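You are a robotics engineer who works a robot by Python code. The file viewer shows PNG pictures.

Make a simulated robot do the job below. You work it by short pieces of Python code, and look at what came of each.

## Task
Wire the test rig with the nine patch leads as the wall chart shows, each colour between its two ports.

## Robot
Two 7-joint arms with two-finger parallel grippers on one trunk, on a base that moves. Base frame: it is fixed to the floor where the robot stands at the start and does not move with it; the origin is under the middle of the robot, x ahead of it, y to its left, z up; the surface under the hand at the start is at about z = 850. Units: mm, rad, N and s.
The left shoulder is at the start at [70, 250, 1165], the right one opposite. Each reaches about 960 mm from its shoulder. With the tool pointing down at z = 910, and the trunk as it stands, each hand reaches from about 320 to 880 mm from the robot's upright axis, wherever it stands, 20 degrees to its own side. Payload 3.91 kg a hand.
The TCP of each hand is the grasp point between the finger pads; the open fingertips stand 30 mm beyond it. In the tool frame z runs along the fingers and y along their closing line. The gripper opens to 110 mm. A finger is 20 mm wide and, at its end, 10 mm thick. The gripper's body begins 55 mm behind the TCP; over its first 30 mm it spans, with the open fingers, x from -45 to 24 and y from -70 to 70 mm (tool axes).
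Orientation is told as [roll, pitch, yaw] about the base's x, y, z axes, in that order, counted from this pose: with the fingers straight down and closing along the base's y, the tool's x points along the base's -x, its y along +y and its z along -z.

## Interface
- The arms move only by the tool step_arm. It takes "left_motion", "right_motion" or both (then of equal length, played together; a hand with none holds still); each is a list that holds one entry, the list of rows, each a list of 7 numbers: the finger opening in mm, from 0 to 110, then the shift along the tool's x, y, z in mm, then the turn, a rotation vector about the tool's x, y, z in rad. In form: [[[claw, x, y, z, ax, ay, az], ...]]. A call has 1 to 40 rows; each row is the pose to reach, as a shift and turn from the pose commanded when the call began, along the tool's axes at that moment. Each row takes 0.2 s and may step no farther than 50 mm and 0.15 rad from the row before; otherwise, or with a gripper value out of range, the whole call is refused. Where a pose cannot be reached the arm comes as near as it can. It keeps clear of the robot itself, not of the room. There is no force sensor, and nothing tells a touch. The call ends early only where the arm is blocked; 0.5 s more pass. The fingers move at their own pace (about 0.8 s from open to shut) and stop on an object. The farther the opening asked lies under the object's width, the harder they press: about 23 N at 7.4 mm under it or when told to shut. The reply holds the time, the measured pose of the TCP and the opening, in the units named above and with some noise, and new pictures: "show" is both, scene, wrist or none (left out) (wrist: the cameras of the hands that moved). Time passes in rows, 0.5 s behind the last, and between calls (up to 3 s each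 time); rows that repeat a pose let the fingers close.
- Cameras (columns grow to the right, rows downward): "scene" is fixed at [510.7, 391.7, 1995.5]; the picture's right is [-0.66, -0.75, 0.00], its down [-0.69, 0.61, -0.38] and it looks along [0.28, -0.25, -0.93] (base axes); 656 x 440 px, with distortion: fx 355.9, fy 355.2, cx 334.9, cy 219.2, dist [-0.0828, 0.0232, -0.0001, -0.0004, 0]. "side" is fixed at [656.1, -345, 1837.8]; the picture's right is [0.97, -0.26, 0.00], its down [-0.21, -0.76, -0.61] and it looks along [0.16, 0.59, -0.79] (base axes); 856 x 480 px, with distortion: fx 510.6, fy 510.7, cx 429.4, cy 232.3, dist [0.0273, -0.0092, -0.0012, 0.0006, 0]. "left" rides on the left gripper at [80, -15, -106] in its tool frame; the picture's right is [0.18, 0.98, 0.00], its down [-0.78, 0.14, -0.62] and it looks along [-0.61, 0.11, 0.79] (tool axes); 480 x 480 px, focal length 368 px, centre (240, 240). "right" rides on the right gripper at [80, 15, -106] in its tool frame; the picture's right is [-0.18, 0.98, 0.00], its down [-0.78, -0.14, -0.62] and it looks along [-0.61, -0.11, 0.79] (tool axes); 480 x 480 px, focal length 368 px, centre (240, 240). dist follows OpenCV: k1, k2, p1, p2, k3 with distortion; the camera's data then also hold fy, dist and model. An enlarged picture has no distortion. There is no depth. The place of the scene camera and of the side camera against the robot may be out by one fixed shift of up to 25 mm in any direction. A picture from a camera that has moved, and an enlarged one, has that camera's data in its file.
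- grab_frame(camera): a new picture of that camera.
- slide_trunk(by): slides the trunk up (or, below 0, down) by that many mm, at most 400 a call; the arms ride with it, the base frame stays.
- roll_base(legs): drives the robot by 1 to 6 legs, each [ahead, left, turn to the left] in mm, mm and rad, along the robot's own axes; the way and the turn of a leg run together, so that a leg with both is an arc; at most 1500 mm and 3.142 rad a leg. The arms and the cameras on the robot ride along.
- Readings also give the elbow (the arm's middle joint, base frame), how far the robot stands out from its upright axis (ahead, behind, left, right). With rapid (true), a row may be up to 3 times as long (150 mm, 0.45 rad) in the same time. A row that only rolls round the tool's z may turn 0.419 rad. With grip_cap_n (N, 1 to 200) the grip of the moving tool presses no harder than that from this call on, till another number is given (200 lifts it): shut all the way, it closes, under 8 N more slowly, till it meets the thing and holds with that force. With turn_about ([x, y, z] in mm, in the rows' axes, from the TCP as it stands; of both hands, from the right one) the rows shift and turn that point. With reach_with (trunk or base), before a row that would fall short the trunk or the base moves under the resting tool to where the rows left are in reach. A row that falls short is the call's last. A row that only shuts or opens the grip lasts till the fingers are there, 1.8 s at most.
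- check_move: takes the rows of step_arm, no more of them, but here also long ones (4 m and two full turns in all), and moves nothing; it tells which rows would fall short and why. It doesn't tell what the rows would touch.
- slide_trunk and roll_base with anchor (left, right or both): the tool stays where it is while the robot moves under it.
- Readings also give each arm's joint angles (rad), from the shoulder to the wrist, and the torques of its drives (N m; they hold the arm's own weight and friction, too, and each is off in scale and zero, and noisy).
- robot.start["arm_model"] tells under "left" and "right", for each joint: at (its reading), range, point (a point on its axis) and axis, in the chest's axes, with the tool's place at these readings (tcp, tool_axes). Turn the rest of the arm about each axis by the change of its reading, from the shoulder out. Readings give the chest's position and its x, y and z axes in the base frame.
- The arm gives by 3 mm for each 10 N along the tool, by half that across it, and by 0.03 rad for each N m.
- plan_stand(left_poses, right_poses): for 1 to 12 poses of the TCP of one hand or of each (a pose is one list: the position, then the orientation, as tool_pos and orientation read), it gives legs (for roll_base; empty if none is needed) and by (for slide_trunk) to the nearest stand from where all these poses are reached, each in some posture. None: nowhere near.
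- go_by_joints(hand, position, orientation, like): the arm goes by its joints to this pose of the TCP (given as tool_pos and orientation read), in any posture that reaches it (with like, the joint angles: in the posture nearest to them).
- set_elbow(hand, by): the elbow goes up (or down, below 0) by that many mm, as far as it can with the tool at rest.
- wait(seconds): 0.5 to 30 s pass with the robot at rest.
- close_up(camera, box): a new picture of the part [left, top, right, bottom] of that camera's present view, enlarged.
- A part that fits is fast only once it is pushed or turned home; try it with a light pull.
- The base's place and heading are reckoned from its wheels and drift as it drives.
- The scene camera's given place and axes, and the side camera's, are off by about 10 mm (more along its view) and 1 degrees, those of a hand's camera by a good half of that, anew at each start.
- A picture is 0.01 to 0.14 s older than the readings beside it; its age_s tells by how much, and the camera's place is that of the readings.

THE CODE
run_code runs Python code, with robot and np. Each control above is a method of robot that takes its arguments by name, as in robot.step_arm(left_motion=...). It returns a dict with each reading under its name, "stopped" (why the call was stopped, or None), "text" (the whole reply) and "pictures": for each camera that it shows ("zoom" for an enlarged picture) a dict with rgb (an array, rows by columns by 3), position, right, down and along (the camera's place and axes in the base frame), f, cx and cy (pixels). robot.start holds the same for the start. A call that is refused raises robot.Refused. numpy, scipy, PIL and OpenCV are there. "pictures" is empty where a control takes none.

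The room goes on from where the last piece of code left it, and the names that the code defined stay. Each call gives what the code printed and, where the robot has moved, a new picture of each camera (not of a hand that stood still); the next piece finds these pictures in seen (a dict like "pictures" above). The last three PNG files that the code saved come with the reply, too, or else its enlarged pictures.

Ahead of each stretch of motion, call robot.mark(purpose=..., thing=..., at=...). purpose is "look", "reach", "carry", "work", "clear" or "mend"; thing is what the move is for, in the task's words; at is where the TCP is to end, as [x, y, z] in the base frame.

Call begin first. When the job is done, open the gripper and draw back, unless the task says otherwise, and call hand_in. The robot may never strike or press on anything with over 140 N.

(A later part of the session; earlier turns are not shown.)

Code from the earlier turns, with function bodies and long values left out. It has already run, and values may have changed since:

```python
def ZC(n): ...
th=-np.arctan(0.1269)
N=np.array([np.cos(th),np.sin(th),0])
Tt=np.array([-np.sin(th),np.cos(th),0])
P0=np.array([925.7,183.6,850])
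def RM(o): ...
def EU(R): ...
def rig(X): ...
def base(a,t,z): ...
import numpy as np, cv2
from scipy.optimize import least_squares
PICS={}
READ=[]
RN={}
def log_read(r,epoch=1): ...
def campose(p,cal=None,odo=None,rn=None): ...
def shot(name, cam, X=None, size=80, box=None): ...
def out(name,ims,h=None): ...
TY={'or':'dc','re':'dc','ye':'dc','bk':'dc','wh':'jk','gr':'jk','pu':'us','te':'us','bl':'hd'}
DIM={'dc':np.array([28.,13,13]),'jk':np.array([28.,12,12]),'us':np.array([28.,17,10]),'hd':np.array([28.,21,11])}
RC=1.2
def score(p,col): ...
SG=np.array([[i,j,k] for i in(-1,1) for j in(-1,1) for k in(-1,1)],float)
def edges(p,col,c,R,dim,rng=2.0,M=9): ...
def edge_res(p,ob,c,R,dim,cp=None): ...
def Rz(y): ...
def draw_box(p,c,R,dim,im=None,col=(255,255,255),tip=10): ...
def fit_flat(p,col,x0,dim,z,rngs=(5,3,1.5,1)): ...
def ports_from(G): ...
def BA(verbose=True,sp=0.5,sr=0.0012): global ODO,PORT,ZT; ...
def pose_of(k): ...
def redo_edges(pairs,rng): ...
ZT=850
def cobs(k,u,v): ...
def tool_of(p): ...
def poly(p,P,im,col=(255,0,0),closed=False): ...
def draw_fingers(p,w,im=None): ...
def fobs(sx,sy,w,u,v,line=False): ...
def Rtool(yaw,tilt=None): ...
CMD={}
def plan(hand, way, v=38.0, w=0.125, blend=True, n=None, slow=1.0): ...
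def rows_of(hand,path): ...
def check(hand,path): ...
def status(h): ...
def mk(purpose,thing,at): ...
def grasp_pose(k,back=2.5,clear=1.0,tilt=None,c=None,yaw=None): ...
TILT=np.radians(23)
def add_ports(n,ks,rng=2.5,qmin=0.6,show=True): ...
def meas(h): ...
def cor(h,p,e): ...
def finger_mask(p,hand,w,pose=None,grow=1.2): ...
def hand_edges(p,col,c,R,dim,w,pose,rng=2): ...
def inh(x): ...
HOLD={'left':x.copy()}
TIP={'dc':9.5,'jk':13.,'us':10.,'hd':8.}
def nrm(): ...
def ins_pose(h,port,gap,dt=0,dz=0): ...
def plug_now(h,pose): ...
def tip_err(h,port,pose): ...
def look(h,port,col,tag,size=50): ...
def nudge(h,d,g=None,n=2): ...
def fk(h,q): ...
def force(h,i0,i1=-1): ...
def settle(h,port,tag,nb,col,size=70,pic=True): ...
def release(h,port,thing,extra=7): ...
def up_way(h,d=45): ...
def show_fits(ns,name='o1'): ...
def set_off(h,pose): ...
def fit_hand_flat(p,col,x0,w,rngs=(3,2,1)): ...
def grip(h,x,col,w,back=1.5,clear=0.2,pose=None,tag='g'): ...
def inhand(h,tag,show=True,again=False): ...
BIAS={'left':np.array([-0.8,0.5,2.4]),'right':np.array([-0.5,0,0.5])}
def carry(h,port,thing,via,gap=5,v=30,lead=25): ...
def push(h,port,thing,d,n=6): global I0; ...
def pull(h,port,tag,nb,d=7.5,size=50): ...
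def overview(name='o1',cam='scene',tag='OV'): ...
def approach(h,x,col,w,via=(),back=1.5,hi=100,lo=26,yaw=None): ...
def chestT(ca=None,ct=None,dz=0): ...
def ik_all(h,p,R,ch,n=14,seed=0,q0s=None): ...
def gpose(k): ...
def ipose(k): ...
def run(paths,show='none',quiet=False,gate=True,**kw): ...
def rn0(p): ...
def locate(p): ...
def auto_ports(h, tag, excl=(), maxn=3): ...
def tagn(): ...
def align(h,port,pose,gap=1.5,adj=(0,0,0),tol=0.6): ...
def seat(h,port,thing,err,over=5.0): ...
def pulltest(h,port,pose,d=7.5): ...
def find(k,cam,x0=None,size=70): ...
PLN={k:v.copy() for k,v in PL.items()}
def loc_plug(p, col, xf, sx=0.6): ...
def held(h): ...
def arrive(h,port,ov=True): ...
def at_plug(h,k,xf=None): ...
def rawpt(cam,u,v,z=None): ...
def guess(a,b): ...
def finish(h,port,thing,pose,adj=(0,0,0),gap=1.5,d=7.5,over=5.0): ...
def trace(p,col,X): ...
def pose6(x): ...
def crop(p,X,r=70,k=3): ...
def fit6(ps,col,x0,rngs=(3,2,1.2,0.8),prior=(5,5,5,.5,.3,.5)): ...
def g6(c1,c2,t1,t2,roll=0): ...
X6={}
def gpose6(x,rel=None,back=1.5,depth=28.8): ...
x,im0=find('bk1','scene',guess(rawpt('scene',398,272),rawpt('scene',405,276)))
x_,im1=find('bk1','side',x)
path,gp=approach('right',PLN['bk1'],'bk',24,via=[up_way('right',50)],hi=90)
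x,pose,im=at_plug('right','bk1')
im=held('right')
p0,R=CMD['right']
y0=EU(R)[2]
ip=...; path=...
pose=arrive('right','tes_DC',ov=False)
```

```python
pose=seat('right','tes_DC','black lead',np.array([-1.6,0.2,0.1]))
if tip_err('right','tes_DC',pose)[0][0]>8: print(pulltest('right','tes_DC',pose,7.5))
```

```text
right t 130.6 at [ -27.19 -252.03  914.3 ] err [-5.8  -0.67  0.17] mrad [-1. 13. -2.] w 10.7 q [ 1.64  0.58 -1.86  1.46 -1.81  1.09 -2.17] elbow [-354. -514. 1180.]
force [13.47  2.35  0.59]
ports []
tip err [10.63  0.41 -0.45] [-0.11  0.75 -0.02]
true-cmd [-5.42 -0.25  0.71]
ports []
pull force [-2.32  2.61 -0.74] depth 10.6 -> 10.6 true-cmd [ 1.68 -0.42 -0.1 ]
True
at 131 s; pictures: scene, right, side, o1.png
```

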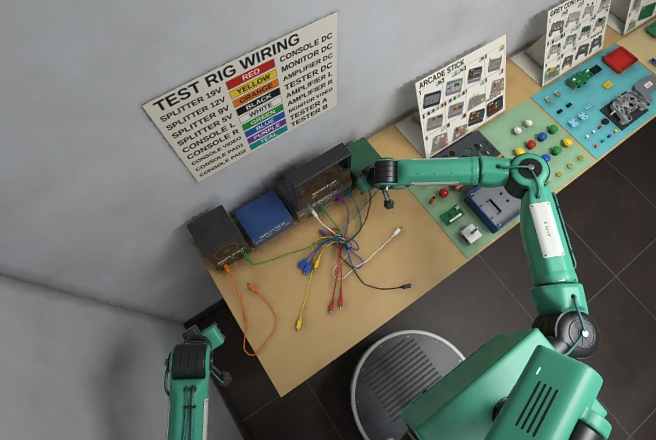

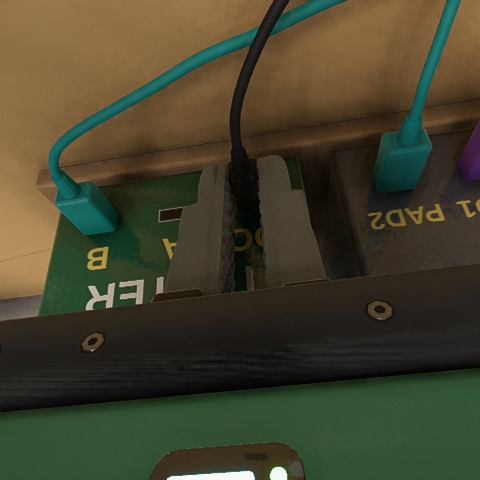

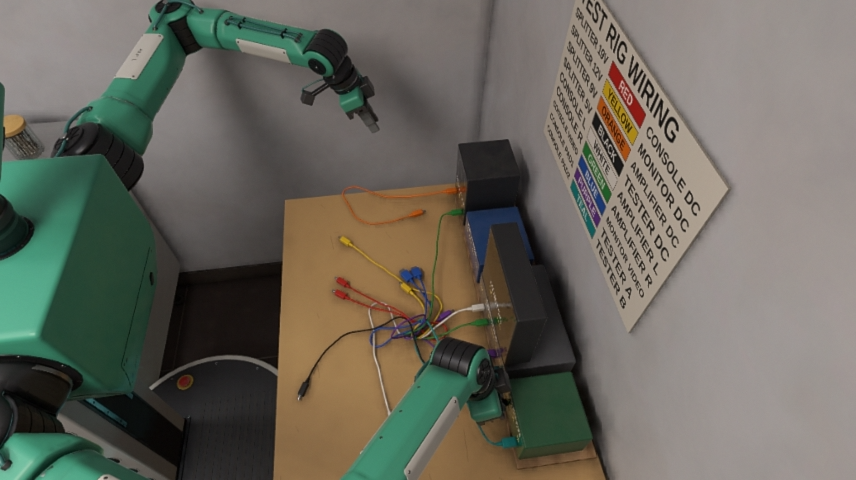

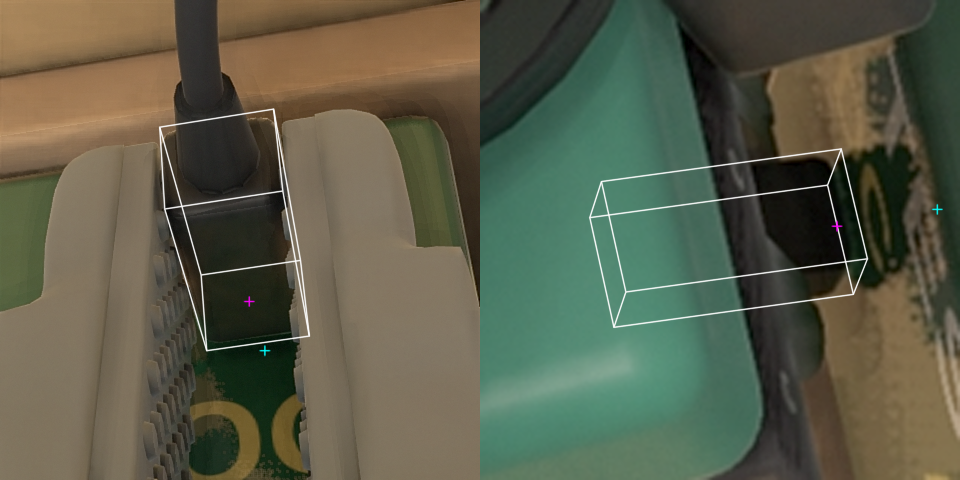

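```python
release('right','tes_DC','black lead')
RP2=base(-260,-300,1080)
mk('clear','black lead',RP2)
run({'right':plan('right',[up_way('right',55),(RP2,[0,-TILT,th],22)])})
K1=shot('K1','side',base(-130,-25,860),150);K2=shot('K2','scene',base(-130,-25,860),150)
out('o2',K1,700);out('o3',K2,700)
for k in('blA','blB','ye2','pu1'): X6[k],im=fit6([K1,K2],k[:2],X6[k],rngs=(2,1.2,0.8))
ch=chestT();qR=READ[-1]['q']['right']
gp,ge=gpose6(X6['blA'],np.radians(28));hov=base(-200,-40,1040);Rh=RM([0,-0.25,th+1.3])
qT=ik_all('right',hov,Rh,ch,q0s=[[1.6,0.1,-1.8,1.3,1.4,-1.3,-0.3]])[0][1];print(qR,qT)
for f in np.linspace(0,1,11):
    P,A,t,R=fk('right',qR+(qT-qR)*f);X=ch[0]+ch[1]@t;print(round(f,1),rig(X).round(0),rig(X+ch[1]@R@[80,15,-106]).round(0),round(np.linalg.norm(np.cross(X-RP2,(hov-RP2)/np.linalg.norm(hov-RP2)))))
```

```text
right t 135.0 at [-259.56 -297.95 1079.2 ] err [ 0.44  2.05 -0.8 ] mrad [1. 2. 2.] w 21.9 q [ 2.    1.02 -1.77  2.24 -1.67  1.42 -1.91] elbow [-489. -640. 1253.]
bl [-131.37   72.02  859.62] roll pitch yaw [  3.8  16.6 103.6] [30, 54] 0.29 above bench 8.3
bl [-153.75   67.99  857.34] roll pitch yaw [  5.    4.7 121.1] [45, 56] 0.32 above bench 6.0
ye [-158.52   36.43  857.33] roll pitch yaw [ -0.1   1.1 127.8] [36, 30] 0.39 above bench 6.0
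pu [-84.04 -43.52 859.58] roll pitch yaw [89.6  2.4 23.2] [34, 46] 0.21 above bench 8.2
[ 2.    1.02 -1.77  2.24 -1.67  1.42 -1.91] [ 1.69  0.38 -1.56  1.71  1.68 -1.36  0.03]
0.0 [-262. -300. 1083.] [-378. -286. 1149.] 4
0.1 [-287. -214. 1085.] [-380. -222. 1180.] 48
0.2 [-303. -137. 1118.] [-366. -171. 1231.] 99
0.3 [-296.  -77. 1171.] [-324. -140. 1285.] 148
0.4 [-262.  -39. 1221.] [-261. -130. 1319.] 187
0.5 [-208.  -22. 1248.] [-192. -136. 1316.] 208
0.6 [-150.  -19. 1240.] [-140. -147. 1277.] 207
0.7 [-110.  -23. 1198.] [-122. -155. 1217.] 182
0.8 [-104.  -30. 1136.] [-142. -156. 1159.] 135
0.9 [-137.  -35. 1076.] [-189. -148. 1124.] 72
1.0 [-200.  -40. 1040.] [-242. -136. 1123.] 0
at 135 s; pictures: scene, right, side, o2.png, o3.png
```

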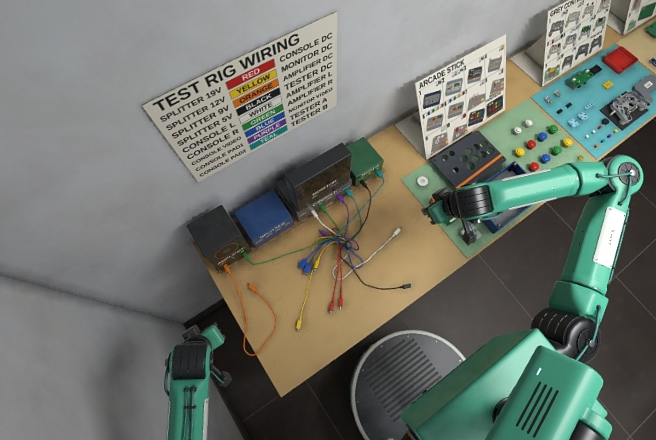

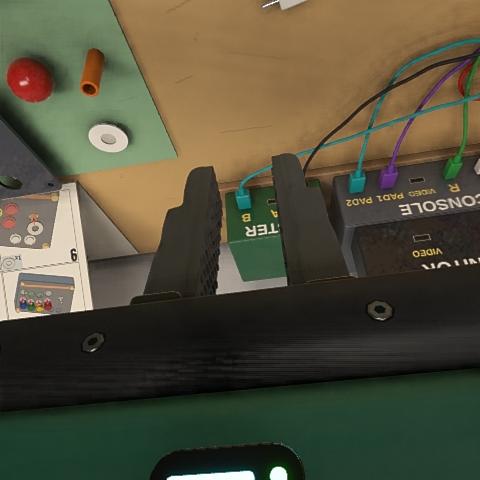

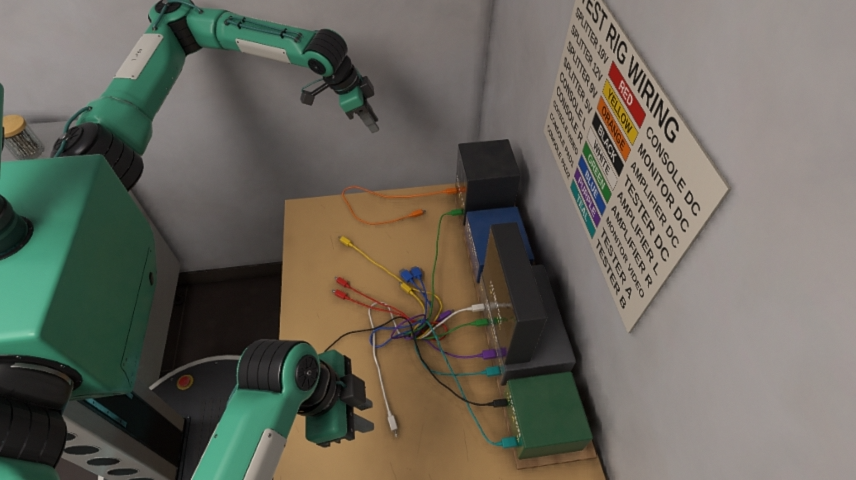

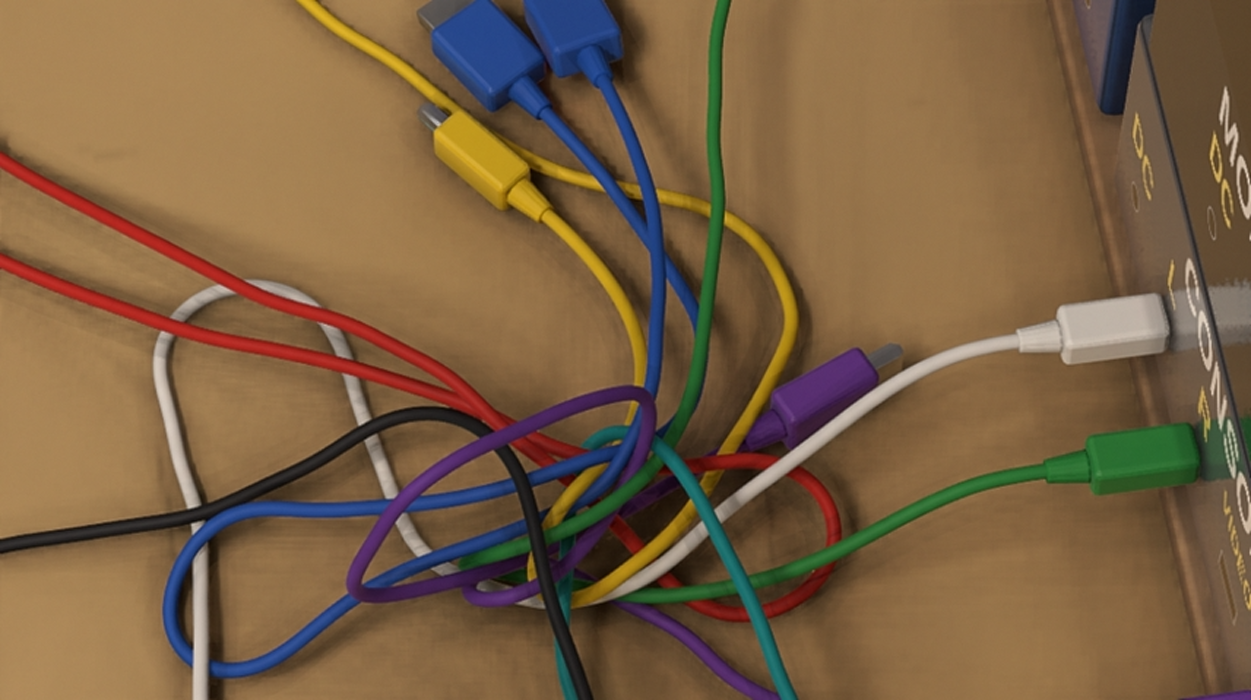

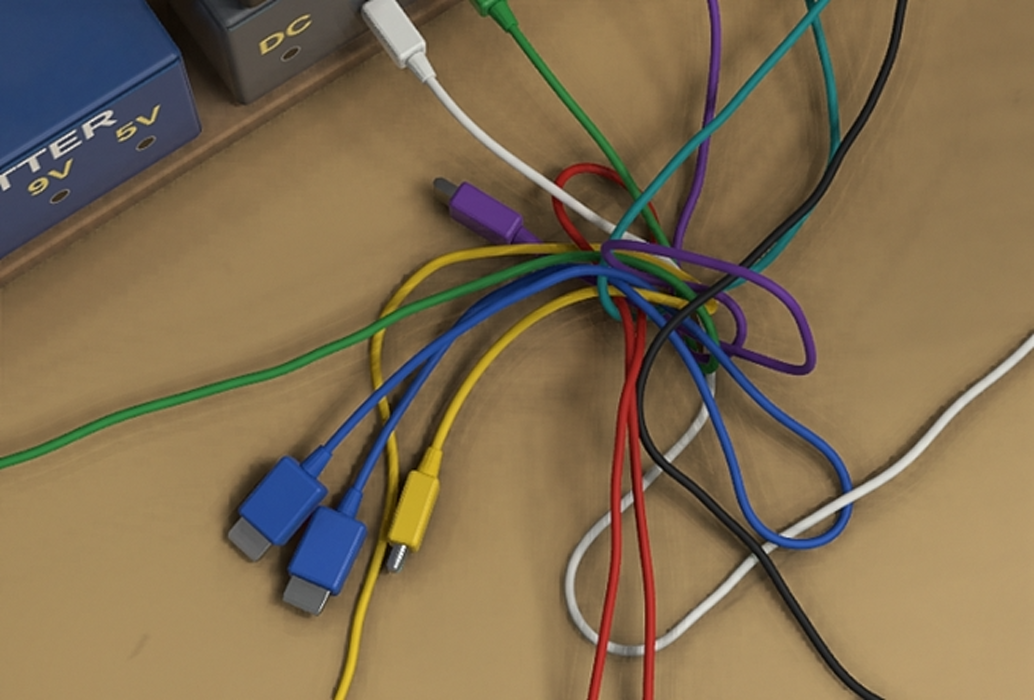

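```python
hov=base(-240,-30,1060);eh=[0,-0.25,th+1.3];Rh=RM(eh)
qT=ik_all('right',hov,Rh,ch,q0s=[[1.6,0.1,-1.8,1.3,1.4,-1.3,-0.3]])[0][1]
mk('reach','blue lead',gp)
r=robot.go_by_joints(hand='right',position=[float(v) for v in hov],orientation=[float(v) for v in eh],like=[float(v) for v in qT]);log_read(r)
print(r['stopped'],[l for l in r['text'].split('\n') if l.split(':')[0] not in r]);CMD['right']=(hov,Rh);status('right')
assert READ[-1]['q']['right'][4]>0
cA,RA=pose6(X6['blA']);cB,RB=pose6(X6['blB']);RzA=Rz(X6['blA'][5])
print('blB corners in A frame',[(RzA.T@(cB+RB@(np.array(v)*DIM['hd']/2)-cA)+[0,0,cA[2]-ZT]).round(1) for v in[(-1,-1,1),(1,-1,1),(1,1,1),(-1,1,1)]])
print('blA corners',[(RzA.T@(RA@(np.array(v)*DIM['hd']/2))+[0,0,cA[2]-ZT]).round(1) for v in[(-1,1,1),(1,1,1),(1,1,-1),(-1,1,-1)]])
for col in('gr','ye'):
  for t_ in range(20,110,15):
    AA,ZZ=np.meshgrid(np.arange(-200,-70,0.5),np.arange(852,895,0.5));X=P0+AA[...,None]*N+t_*Tt;X[...,2]=ZZ
    m=np.minimum(trace(K1,col,X),trace(K2,col,X))>0.2
    if m.any(): print(col,t_,AA[m].mean().round(1),ZZ[m].mean().round(1),m.sum())
out('o1',np.zeros((8,8,3)))
```

```text
None []
right t 139.9 at [-240.3   -30.29 1059.5 ] err [-0.3  -0.29 -0.5 ] mrad [-1.  2. -4.] w 21.9 q [ 1.81  0.39 -1.63  1.82  1.76 -1.3   0.14] elbow [-331. -439. 1249.]
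blB corners in A frame [array([-7.5, 10.1, 11.6]), array([16.6, 17.7,  9.5]), array([11.3, 34.7, 11.1]), array([-12.8,  27.1,  13.2])]
blA corners [array([-10.4,   8.5,  17.6]), array([13.9,  8.5, 10.4]), array([10.8,  9.3,  0. ]), array([-13.5,   9.3,   7.3])]
gr 20 -102.1 878.3 133
gr 35 -99.7 879.3 123
gr 50 -97.2 878.7 110
gr 65 -92.0 873.5 1
ye 20 -143.8 867.4 1050
ye 35 -158.4 866.4 2036
ye 50 -162.4 857.9 193
ye 65 -173.7 856.5 151
ye 80 -188.6 856.0 147
at 140 s; pictures: scene, right, side, o1.png
```

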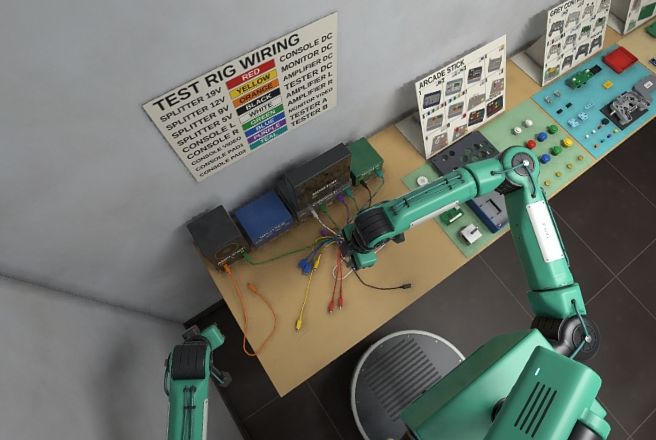

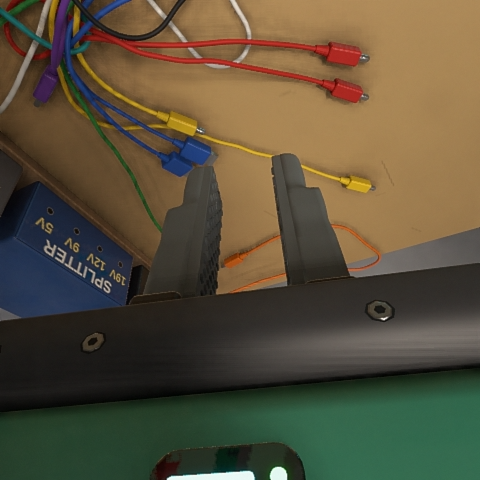

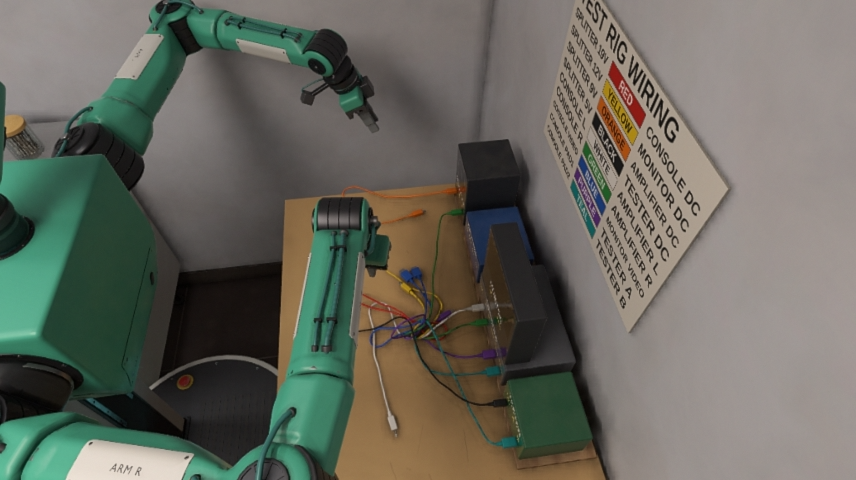

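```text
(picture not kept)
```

```python
def tip_pose(c,yaw,tilt,u,v,zlow):
    # TCP such that the fingers' end centre is at (u,v) from c and their low corner zlow above the bench
    e=np.array([0,-tilt,yaw]);R=RM(e);Q=Rz(yaw);f=c+Q[:,0]*u+Q[:,1]*v;f[2]=ZT+zlow+10*abs(np.sin(tilt));return f-R[:,2]*30,e
yA=X6['blA'][5];tl=np.radians(11)
p1,e1=tip_pose(cA,yA,tl,8.5,0,24)
run({'right':plan('right',[(p1+[0,0,60]-Rz(yA)[:,0]*12,e1,30),(p1,e1,30)])})
def loc_static(h,items,size=80):
    # hand pose from plugs whose poses are known from the fixed cameras
    p=shot(tagn(),h,np.mean([x[:3] for _,x in items],0),size);k=(h,p['ri']);m=rn0(p);RN[k]=m.copy();w=READ[-1]['w'][h]
    for rg in(3,1.5,1):
        obs=[(col,x,hand_edges(p,col,*pose6(x),DIM[TY[col]],w,tool_of(p),rg)) for col,x in items]
        s=least_squares(lambda e:np.concatenate([(e-m)/np.repeat((0.55,0.001),3)]+[edge_res(p,ob,*pose6(x),DIM[TY[col]],campose(p,rn={k:e}))/(2.5*np.sqrt(len(ob)/3)) for col,x,ob in obs if len(ob)]),RN[k],loss='soft_l1',x_scale=[1,1,1,.002,.002,.002]);RN[k]=s.x
    im=np.clip(255*(p['rgb']/255.)**0.7,0,255).astype(np.uint8)
    for col,x in items: draw_box(p,*pose6(x),DIM[TY[col]],im,tip=TIP[TY[col]])
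    pose=tool_of(p);set_off(h,pose);print('true-cmd',rig(pose[0])-rig(CMD[h][0]));return pose,im,p
pose,im0,_=loc_static('right',[('bl',X6['blA']),('bl',X6['blB'])]);out('o1',im0)
```

```text
right t 142.2 at [-131.75   77.83  906.6 ] err [ 0.27  3.12 -0.12] mrad [3. 0. 1.] w 30.0 q [ 1.53 -0.   -1.69  1.14  1.7  -1.29 -0.69] elbow [-294. -286. 1144.]
true-cmd [-0.32  3.1  -0.55]
at 142 s; pictures: scene, right, side, o1.png
```

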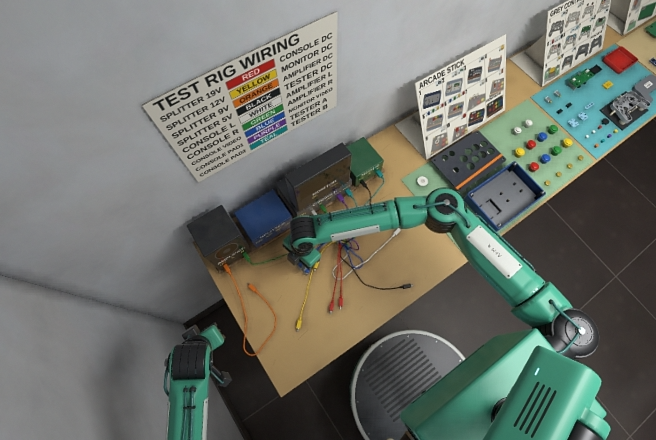

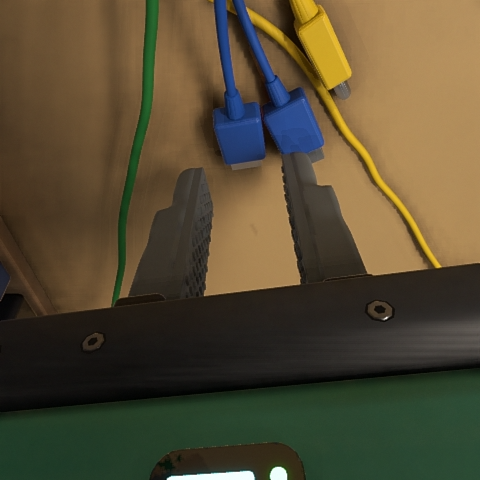

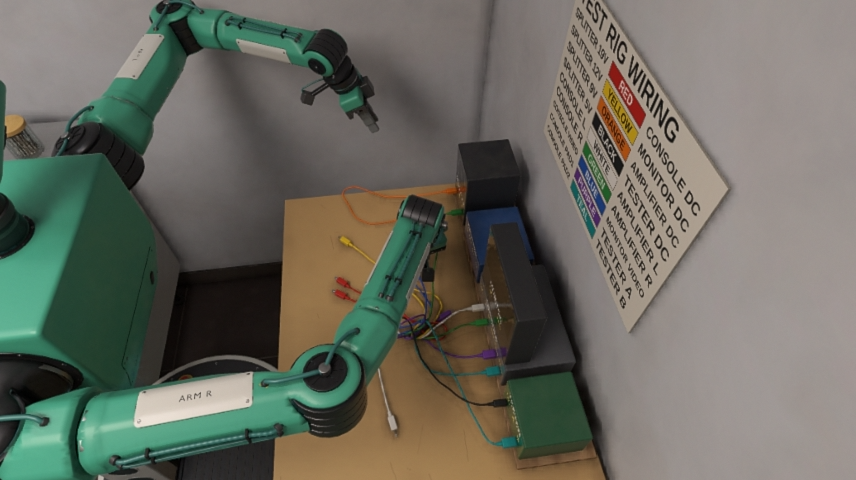

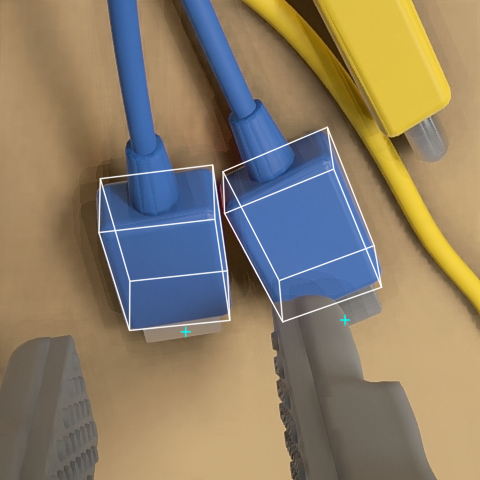

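```python
def tp(u,v,z): p,e=tip_pose(cA,yA,tl,u,v,z); return cor('right',p,e)
pa,e=tp(8.5,0,8.8);pb,_=tp(8.5,7,8.8);pc,_=tp(6,6,17);pd,_=tp(-1.5,0,21);R=RM(e)
path=plan('right',[(pa,e,30)],v=12)+[(pa,R,30),(pa*0.6+pb*0.4,R,36),(pb,R,44),(pb,R,44),(pc,R,44),((pc+pd)/2+[0,0,1],R,36),(pd,R,24)]
run({'right':path})
p=shot(tagn(),'right',cA+Rz(yA)[:,1]*12,85);RN['right',p['ri']]=rn0(p);S_=shot('K3','scene',cA,100)
ims=[]
X6['blA'],im=fit6([p],'bl',X6['blA'],prior=(2,2,1,.2,.2,.2));ims+=im
g=X6['blB'].copy();g[:3]+=Rz(yA)[:,1]*12
X6['blB'],im=fit6([p],'bl',g,rngs=(5,3,2,1),prior=(4,4,0.5,.1,.1,.3));ims+=im
out('o1',ims)
cA,RA=pose6(X6['blA']);cB,RB=pose6(X6['blB']);RzA=Rz(X6['blA'][5])
print('blB corners in A frame',[(RzA.T@(cB+RB@(np.array(v)*DIM['hd']/2)-cA)+[0,0,cA[2]-ZT]).round(1) for v in[(-1,-1,1),(1,-1,1)]])
```

```text
right t 144.9 at [-129.3    61.71  903.7 ] err [ 0.06 -0.18 -0.57] mrad [ 1. -0.  4.] w 23.4 q [ 1.54  0.03 -1.7   1.17  1.71 -1.28 -0.69] elbow [-295. -303. 1142.]
bl [-129.4    70.77  860.21] roll pitch yaw [ -1.5  19.3 103. ] [61] 0.3 above bench 8.8
bl [-163.85   59.97  857.31] roll pitch yaw [  4.5   6.1 126. ] [9] 0.22 above bench 5.9
blB corners in A frame [array([-10.3,  22.7,  12. ]), array([12.9, 32.5,  9.3])]
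at 145 s; pictures: scene, right, side, o1.png
```

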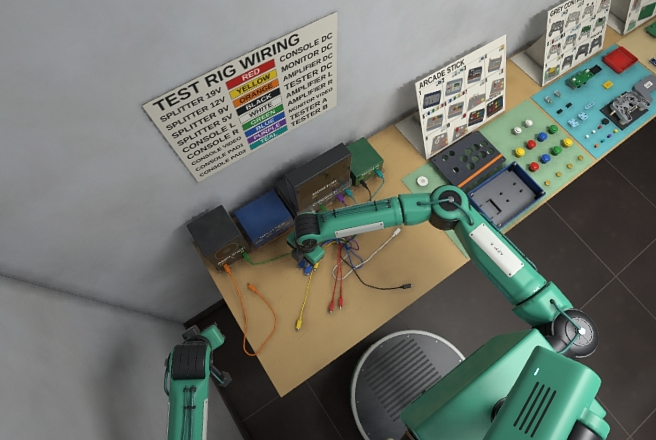

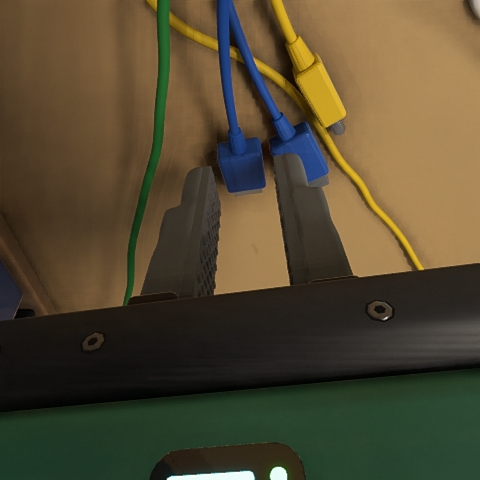

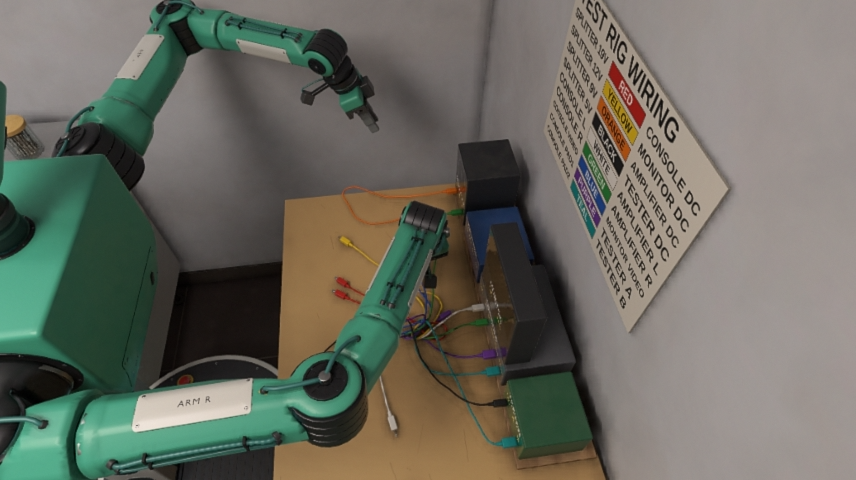

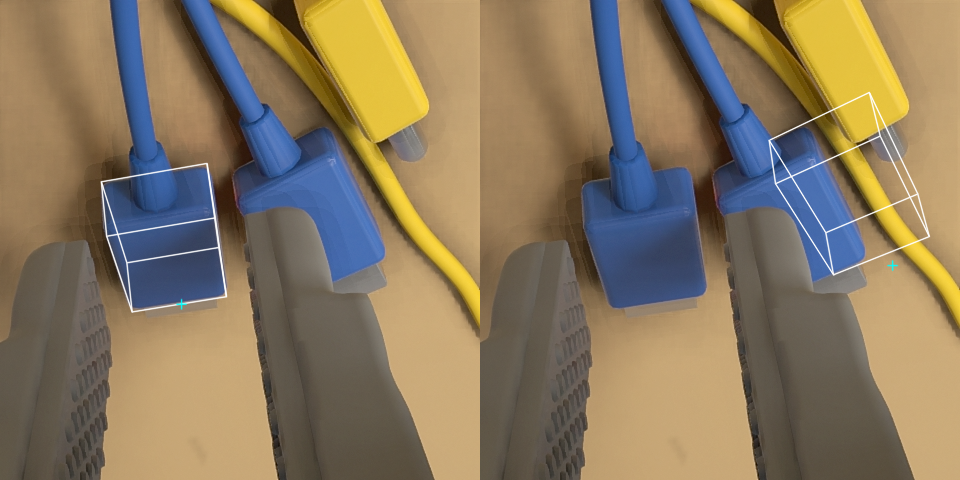

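```python
set_off('right',tool_of(p));yA=X6['blA'][5]
mk('mend','blue lead',tip_pose(cA,yA,tl,0,-11,1)[0])
pa,e=tp(25,-1,14);pb,_=tp(25,-1,1.0);pc,_=tp(24,-19,1.0);pd,_=tp(25,-13,1.5);R=RM(e)
path=plan('right',[(pa,e,20),(pb,e,20)],v=14)
path+=[(pb+(pc-pb)*f,R,20) for f in(0.25,0.6,0.9,1)]+[((pc+pd)/2,R,23),(pd,R,24)]
run({'right':path})
p=shot(tagn(),'right',cA,85);RN['right',p['ri']]=rn0(p);print(rig(tool_of(p)[0])-rig(CMD['right'][0]))
ims=[]
g=X6['blA'].copy();g[:3]-=Rz(yA)[:,1]*11;g[5]-=0.15
xA,im=fit6([p],'bl',g,rngs=(6,4,2,1),prior=(4,4,1,.1,.1,.3));ims+=im
g=X6['blB'].copy();g[:3]=base(-155.5,67,857.3)
xB,im=fit6([p],'bl',g,rngs=(5,3,2,1),prior=(4,4,0.5,.1,.1,.3));ims+=im
out('o1',ims)
c_,R_=pose6(xA);cB,RB=pose6(xB);RzA=Rz(xA[5])
print('blB corners in A frame',[(RzA.T@(cB+RB@(np.array(v)*DIM['hd']/2)-c_)+[0,0,c_[2]-ZT]).round(1) for v in[(-1,-1,1),(1,-1,1)]])
```

```text
right t 147.5 at [-122.19   92.25  882.8 ] err [-0.37  0.53 -2.08] mrad [3. 2. 1.] w 23.5 q [ 1.49 -0.06 -1.69  1.04  1.69 -1.28 -0.71] elbow [-298. -261. 1125.]
[ 0.18  0.82 -1.58]
bl [-115.1    69.99  862.39] roll pitch yaw [-0.6 21.2 94.4] [60] 0.09 above bench 11.0
bl [-153.55   64.17  860.9 ] roll pitch yaw [ -0.1   9.9 124.5] [67] 0.06 above bench 9.5
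blB corners in A frame [array([-8.4, 25.3, 17.1]), array([13.2, 37.8, 12.7])]
at 148 s; pictures: scene, right, side, o1.png
```

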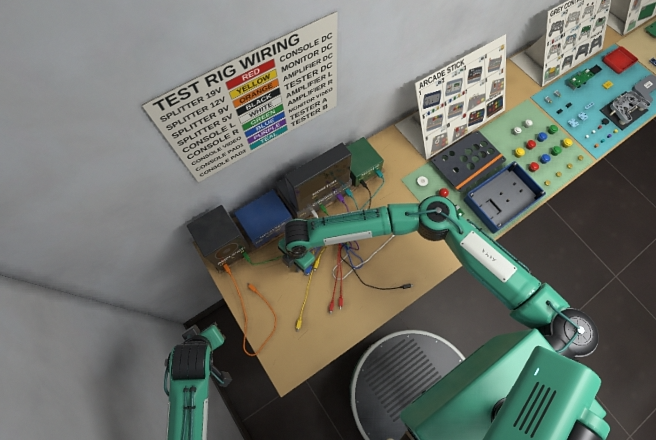

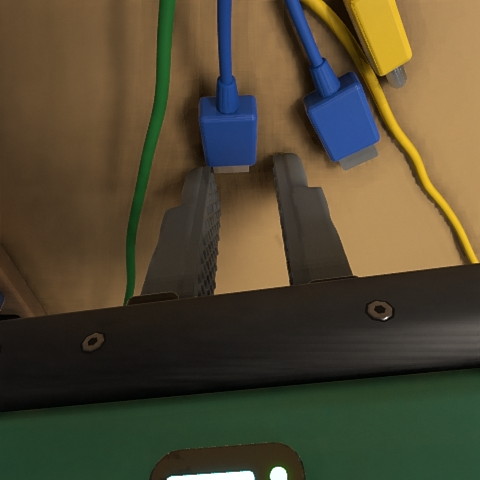

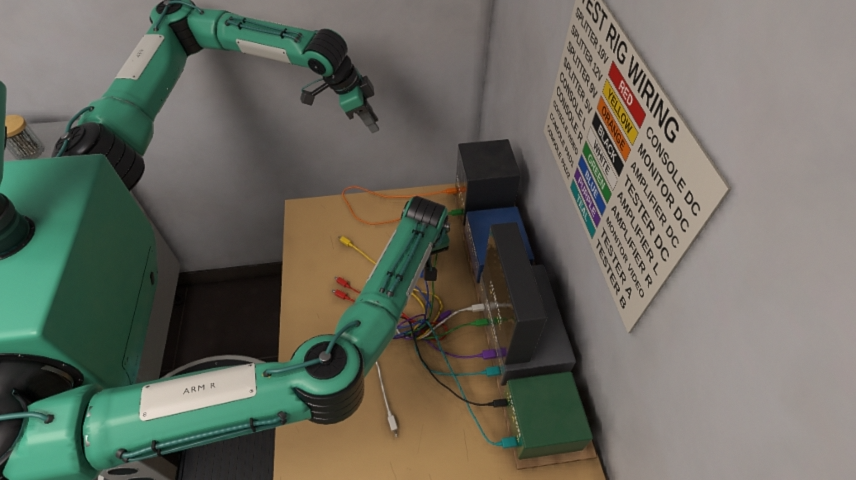

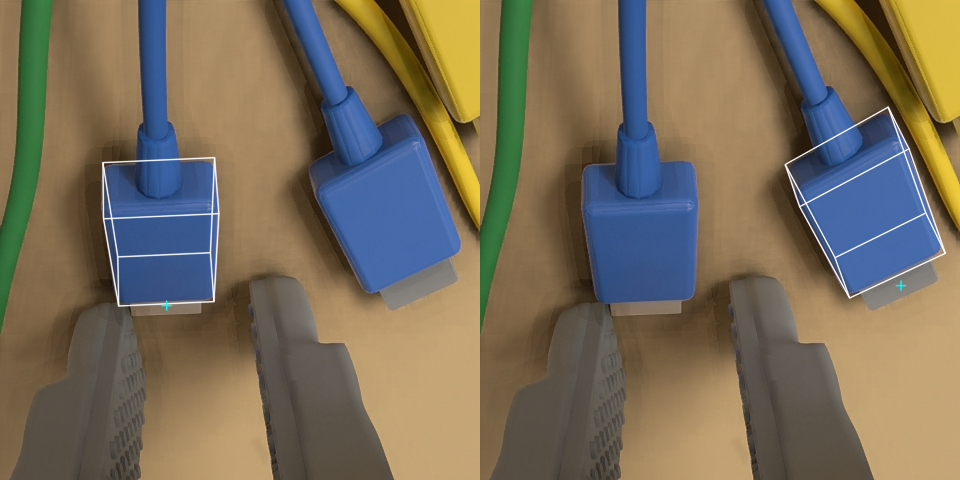

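```python
def low_pt(x,col):
    c,R=pose6(x);d=DIM[TY[col]];V=(SG*(d/2-RC))@R.T;z=V[:,2].min()-RC
    hw,hh={'dc':(0,0),'jk':(0,0),'us':(5,2.2),'hd':(6,2.2)}[TY[col]]
    M=np.array([[d[0]/2+TIP[TY[col]]-1.5,sy*hw,sz*hh] for sy in(-1,1) for sz in(-1,1)])@R.T
    return c[2]+min(z,M[:,2].min()-{'dc':2.7,'jk':1.7}.get(TY[col],0))-ZT
def fit6t(ps,col,x0,rngs=(3,2,1.2,0.8),prior=(4,4,4,.1,.15,.3),sz=0.15):
    x=np.array(x0,float);dim=DIM[TY[col]]
    def eg(p,x,rg):
        if p['cam'] in('left','right'): return hand_edges(p,col,*pose6(x),dim,READ[p['ri']]['w'][p['cam']],tool_of(p),rg)
        return edges(p,col,*pose6(x),dim,rg,M=20)
    for rg in rngs:
        obs=[(p,eg(p,x,rg)) for p in ps]
        def f(y):
            r=np.concatenate([edge_res(p,ob,*pose6(y),dim)/(1.5 if p['cam'] in('scene','side') else 4) for p,ob in obs if len(ob)])
            return np.r_[r/(1+4*r*r)**0.25,(y-x0)/prior,low_pt(y,col)/sz]
        s=least_squares(f,x,x_scale=[1,1,1,.05,.05,.05]);x=s.x
    ims=[]
    for p,ob in obs:
        q=crop(p,x[:3],70,3) if p['cam'] in('scene','side') else p
        im=np.clip(255*(q['rgb']/255.)**0.75,0,255).astype(np.uint8);ims.append(draw_box(q,*pose6(x),dim,im,tip=TIP[TY[col]]))
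    print(col,rig(x[:3]),'roll pitch yaw',np.degrees(x[3:]-[0,0,th]).round(1),[len(o) for _,o in obs],'above bench',(x[2]-ZT).round(1));return x,ims
xA,im=fit6t([p],'bl',xA);xB,im2=fit6t([p],'bl',xB)
set_off('right',tool_of(p))
gp,ge=gpose6(xA,np.radians(26),back=2,depth=26);print(rig(gp),np.degrees(ge),(gp+RM(ge)[:,2]*30)[2]-ZT)
pg,e=cor('right',gp,ge);ax=Rz(ge[2])[:,0]
mk('reach','blue lead',gp)
run({'right':plan('right',[(pg+ax*27,e,26),(pg+ax*12,e,26),(pg,e,25)],v=14)})
p=shot(tagn(),'right',xA[:3],60);RN['right',p['ri']]=rn0(p)
xA2,im=fit6t([p],'bl',xA);pt,Rt=tool_of(p);print(Rt.T@(xA2[:3]-pt));out('o1',im)
```

```text
bl [-115.11   70.89  860.96] roll pitch yaw [-1.3 20.9 94.2] [62] above bench 9.6
bl [-154.46   65.51  858.46] roll pitch yaw [ -0.9   7.8 123.9] [66] above bench 7.1
[-114.8    66.59  886.85] [ 0.   -5.1  86.95] 5.604257783799767
right t 149.3 at [-116.16   67.82  888.9 ] err [-1.19  2.05  0.47] mrad [-4.  2. -1.] w 25.6 q [ 1.54 -0.05 -1.75  1.06  1.67 -1.33 -0.54] elbow [-296. -271. 1144.]
bl [-115.63   71.6   860.24] roll pitch yaw [-0.1 18.6 94.8] [60] above bench 8.9
[-1.34  0.45 28.41]
at 149 s; pictures: scene, right, side, o1.png
```

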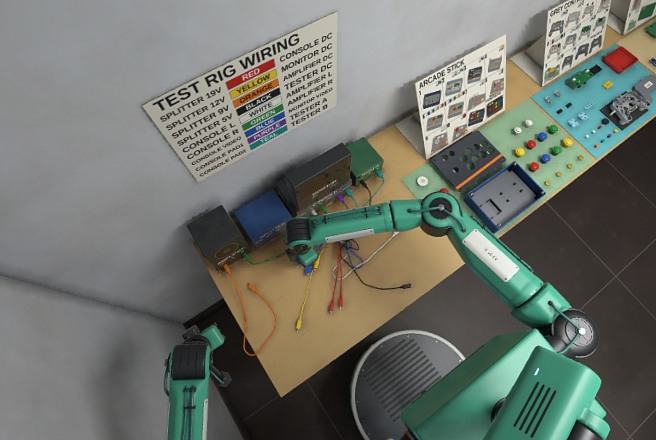

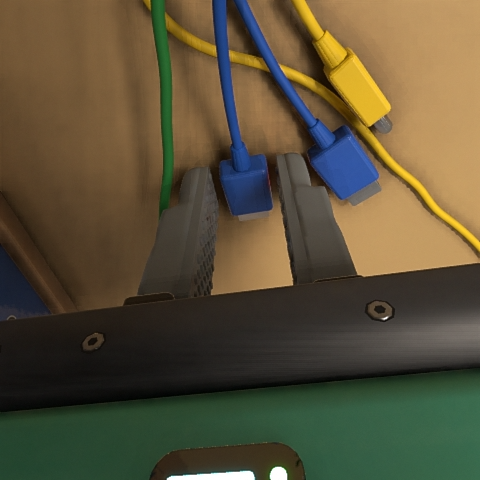

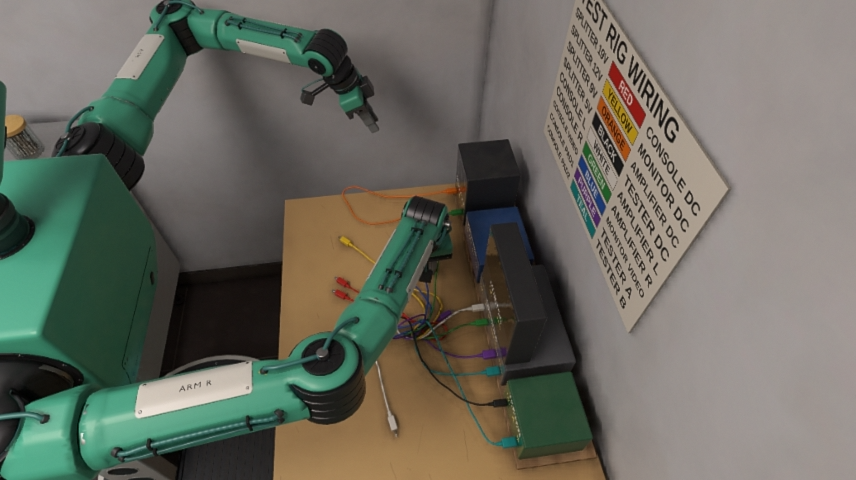

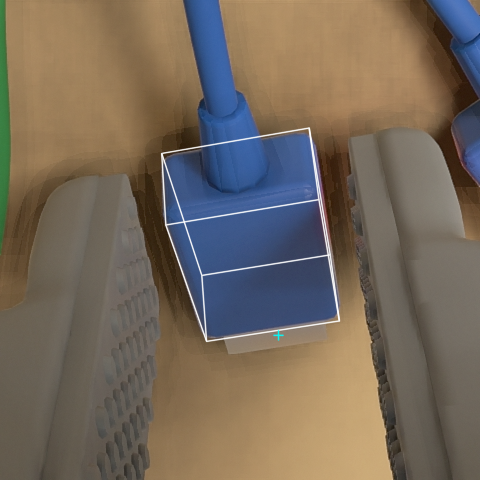

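```python
p0,R=CMD['right'];p1=p0+R[:,2]*2
run({'right':[(p1,R,25),(p1,R,0)]})
def inhand6(h,col,x0,pp=0.03,ps=None,sz=1.0):
    a=shot(tagn(),h,tool_of(PICS['m_'+h])[0]+tool_of(PICS['m_'+h])[1]@[x0[0],0,x0[1]],48);pt,Rt=tool_of(a);dim=DIM[TY[col]];w=READ[-1]['w'][h];x=np.array(x0,float)
    for rg in(2.5,1.5,1):
        cl,Rl=inh(x);ob=hand_edges(a,col,pt+Rt@cl,Rt@Rl,dim,w,(pt,Rt),rg)
        def f(x):
            cl,Rl=inh(x);return np.r_[edge_res(a,ob,pt+Rt@cl,Rt@Rl,dim)/(1.6*np.sqrt(max(len(ob),2)/2)),(x-x0)/[sz,sz,pp,0.15]]
        s=least_squares(f,x,loss='soft_l1',x_scale=[1,1,.05,1]);x=s.x
    HOLD[h]=x;print('hold',x[:2],np.degrees(x[2]).round(1),len(ob));cl,Rl=inh(x)
    return draw_box(a,pt+Rt@cl,Rt@Rl,dim,np.clip(255*(a['rgb']/255.)**0.65,0,255).astype(np.uint8),tip=TIP[TY[col]])
def hold_from(x6,pose):
    c,R=pose6(x6);cl=pose[1].T@(c-pose[0]);ax=pose[1].T@R[:,0];rel=np.arctan2(ax[2],-ax[0]);return np.array([cl[0],cl[2],rel-TILT,0])
pose=auto_ports('right',tagn());xm=xA2.copy();xm[4]=np.radians(19);x0=hold_from(xm,pose);print(x0,np.degrees(inh(x0)[1][2,0]))
im=inhand6('right','bl',x0);out('o3',im)
assert 16.5<READ[-1]['w']['right']<18.5
def carry(h,port,thing,via,gap=5,v=30,lead=25,rise=3):
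    ip,ie=ins_pose(h,port,gap); b=BIAS[h]; p=ip-N*b[0]-Tt*b[1]-[0,0,b[2]]; way=[]
    for q in via: way.append((q[0],[0,q[2] if len(q)>2 else ie[1],q[1]],0))
    ie[2]=way[-1][1][2]+(ie[2]-way[-1][1][2]+np.pi)%(2*np.pi)-np.pi
    return plan(h,way+[(p-N*lead+[0,0,rise],ie,0),(p,ie,0)],v=v),ip
BIAS['right']=np.array([0.,1.0,0.])
p0,R=CMD['right'];e0=EU(R)
path,ip=carry('right','con_V','blue lead',[(p0+[0,0,45]+N*4,e0[2]-0.1,e0[1]-0.08),(base(-85,10,975),th+0.75),(base(-72,-85,972),th+0.05),(base(-58,-119,940),th)],gap=4,lead=10,rise=2)
mk('carry','blue lead',ip);print(len(path),np.degrees(ins_pose('right','con_V',4)[1]));r=run({'right':path})
pose=arrive('right','con_V')
```

```text
right t 150.0 at [-116.26   67.8   886.5 ] err [-1.28  1.86  0.06] mrad [-2.  0. -2.] w 18.1 q [ 1.53 -0.05 -1.75  1.06  1.66 -1.32 -0.54] elbow [-298. -270. 1142.]
ports []
[-1.24 26.83  0.02  0.  ] 23.247928735033607
hold [-0.66 27.04] 0.7 22
21 [  0.   -23.68  -7.01]
right t 154.7 at [ -41.49 -118.67  912.1 ] err [-0.86  1.95 -1.07] mrad [0. 1. 0.] w 18.1 q [ 1.65  0.34 -1.87  1.43  1.29 -1.13  1.2 ] elbow [-316. -427. 1184.]
ports []
tip err [-4.92  0.86 -0.57] [-0.05  0.1   0.06]
true-cmd [-0.88  1.85 -0.51]
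at 155 s; pictures: scene, right, side, o3.png, o1.png, o2.png
```

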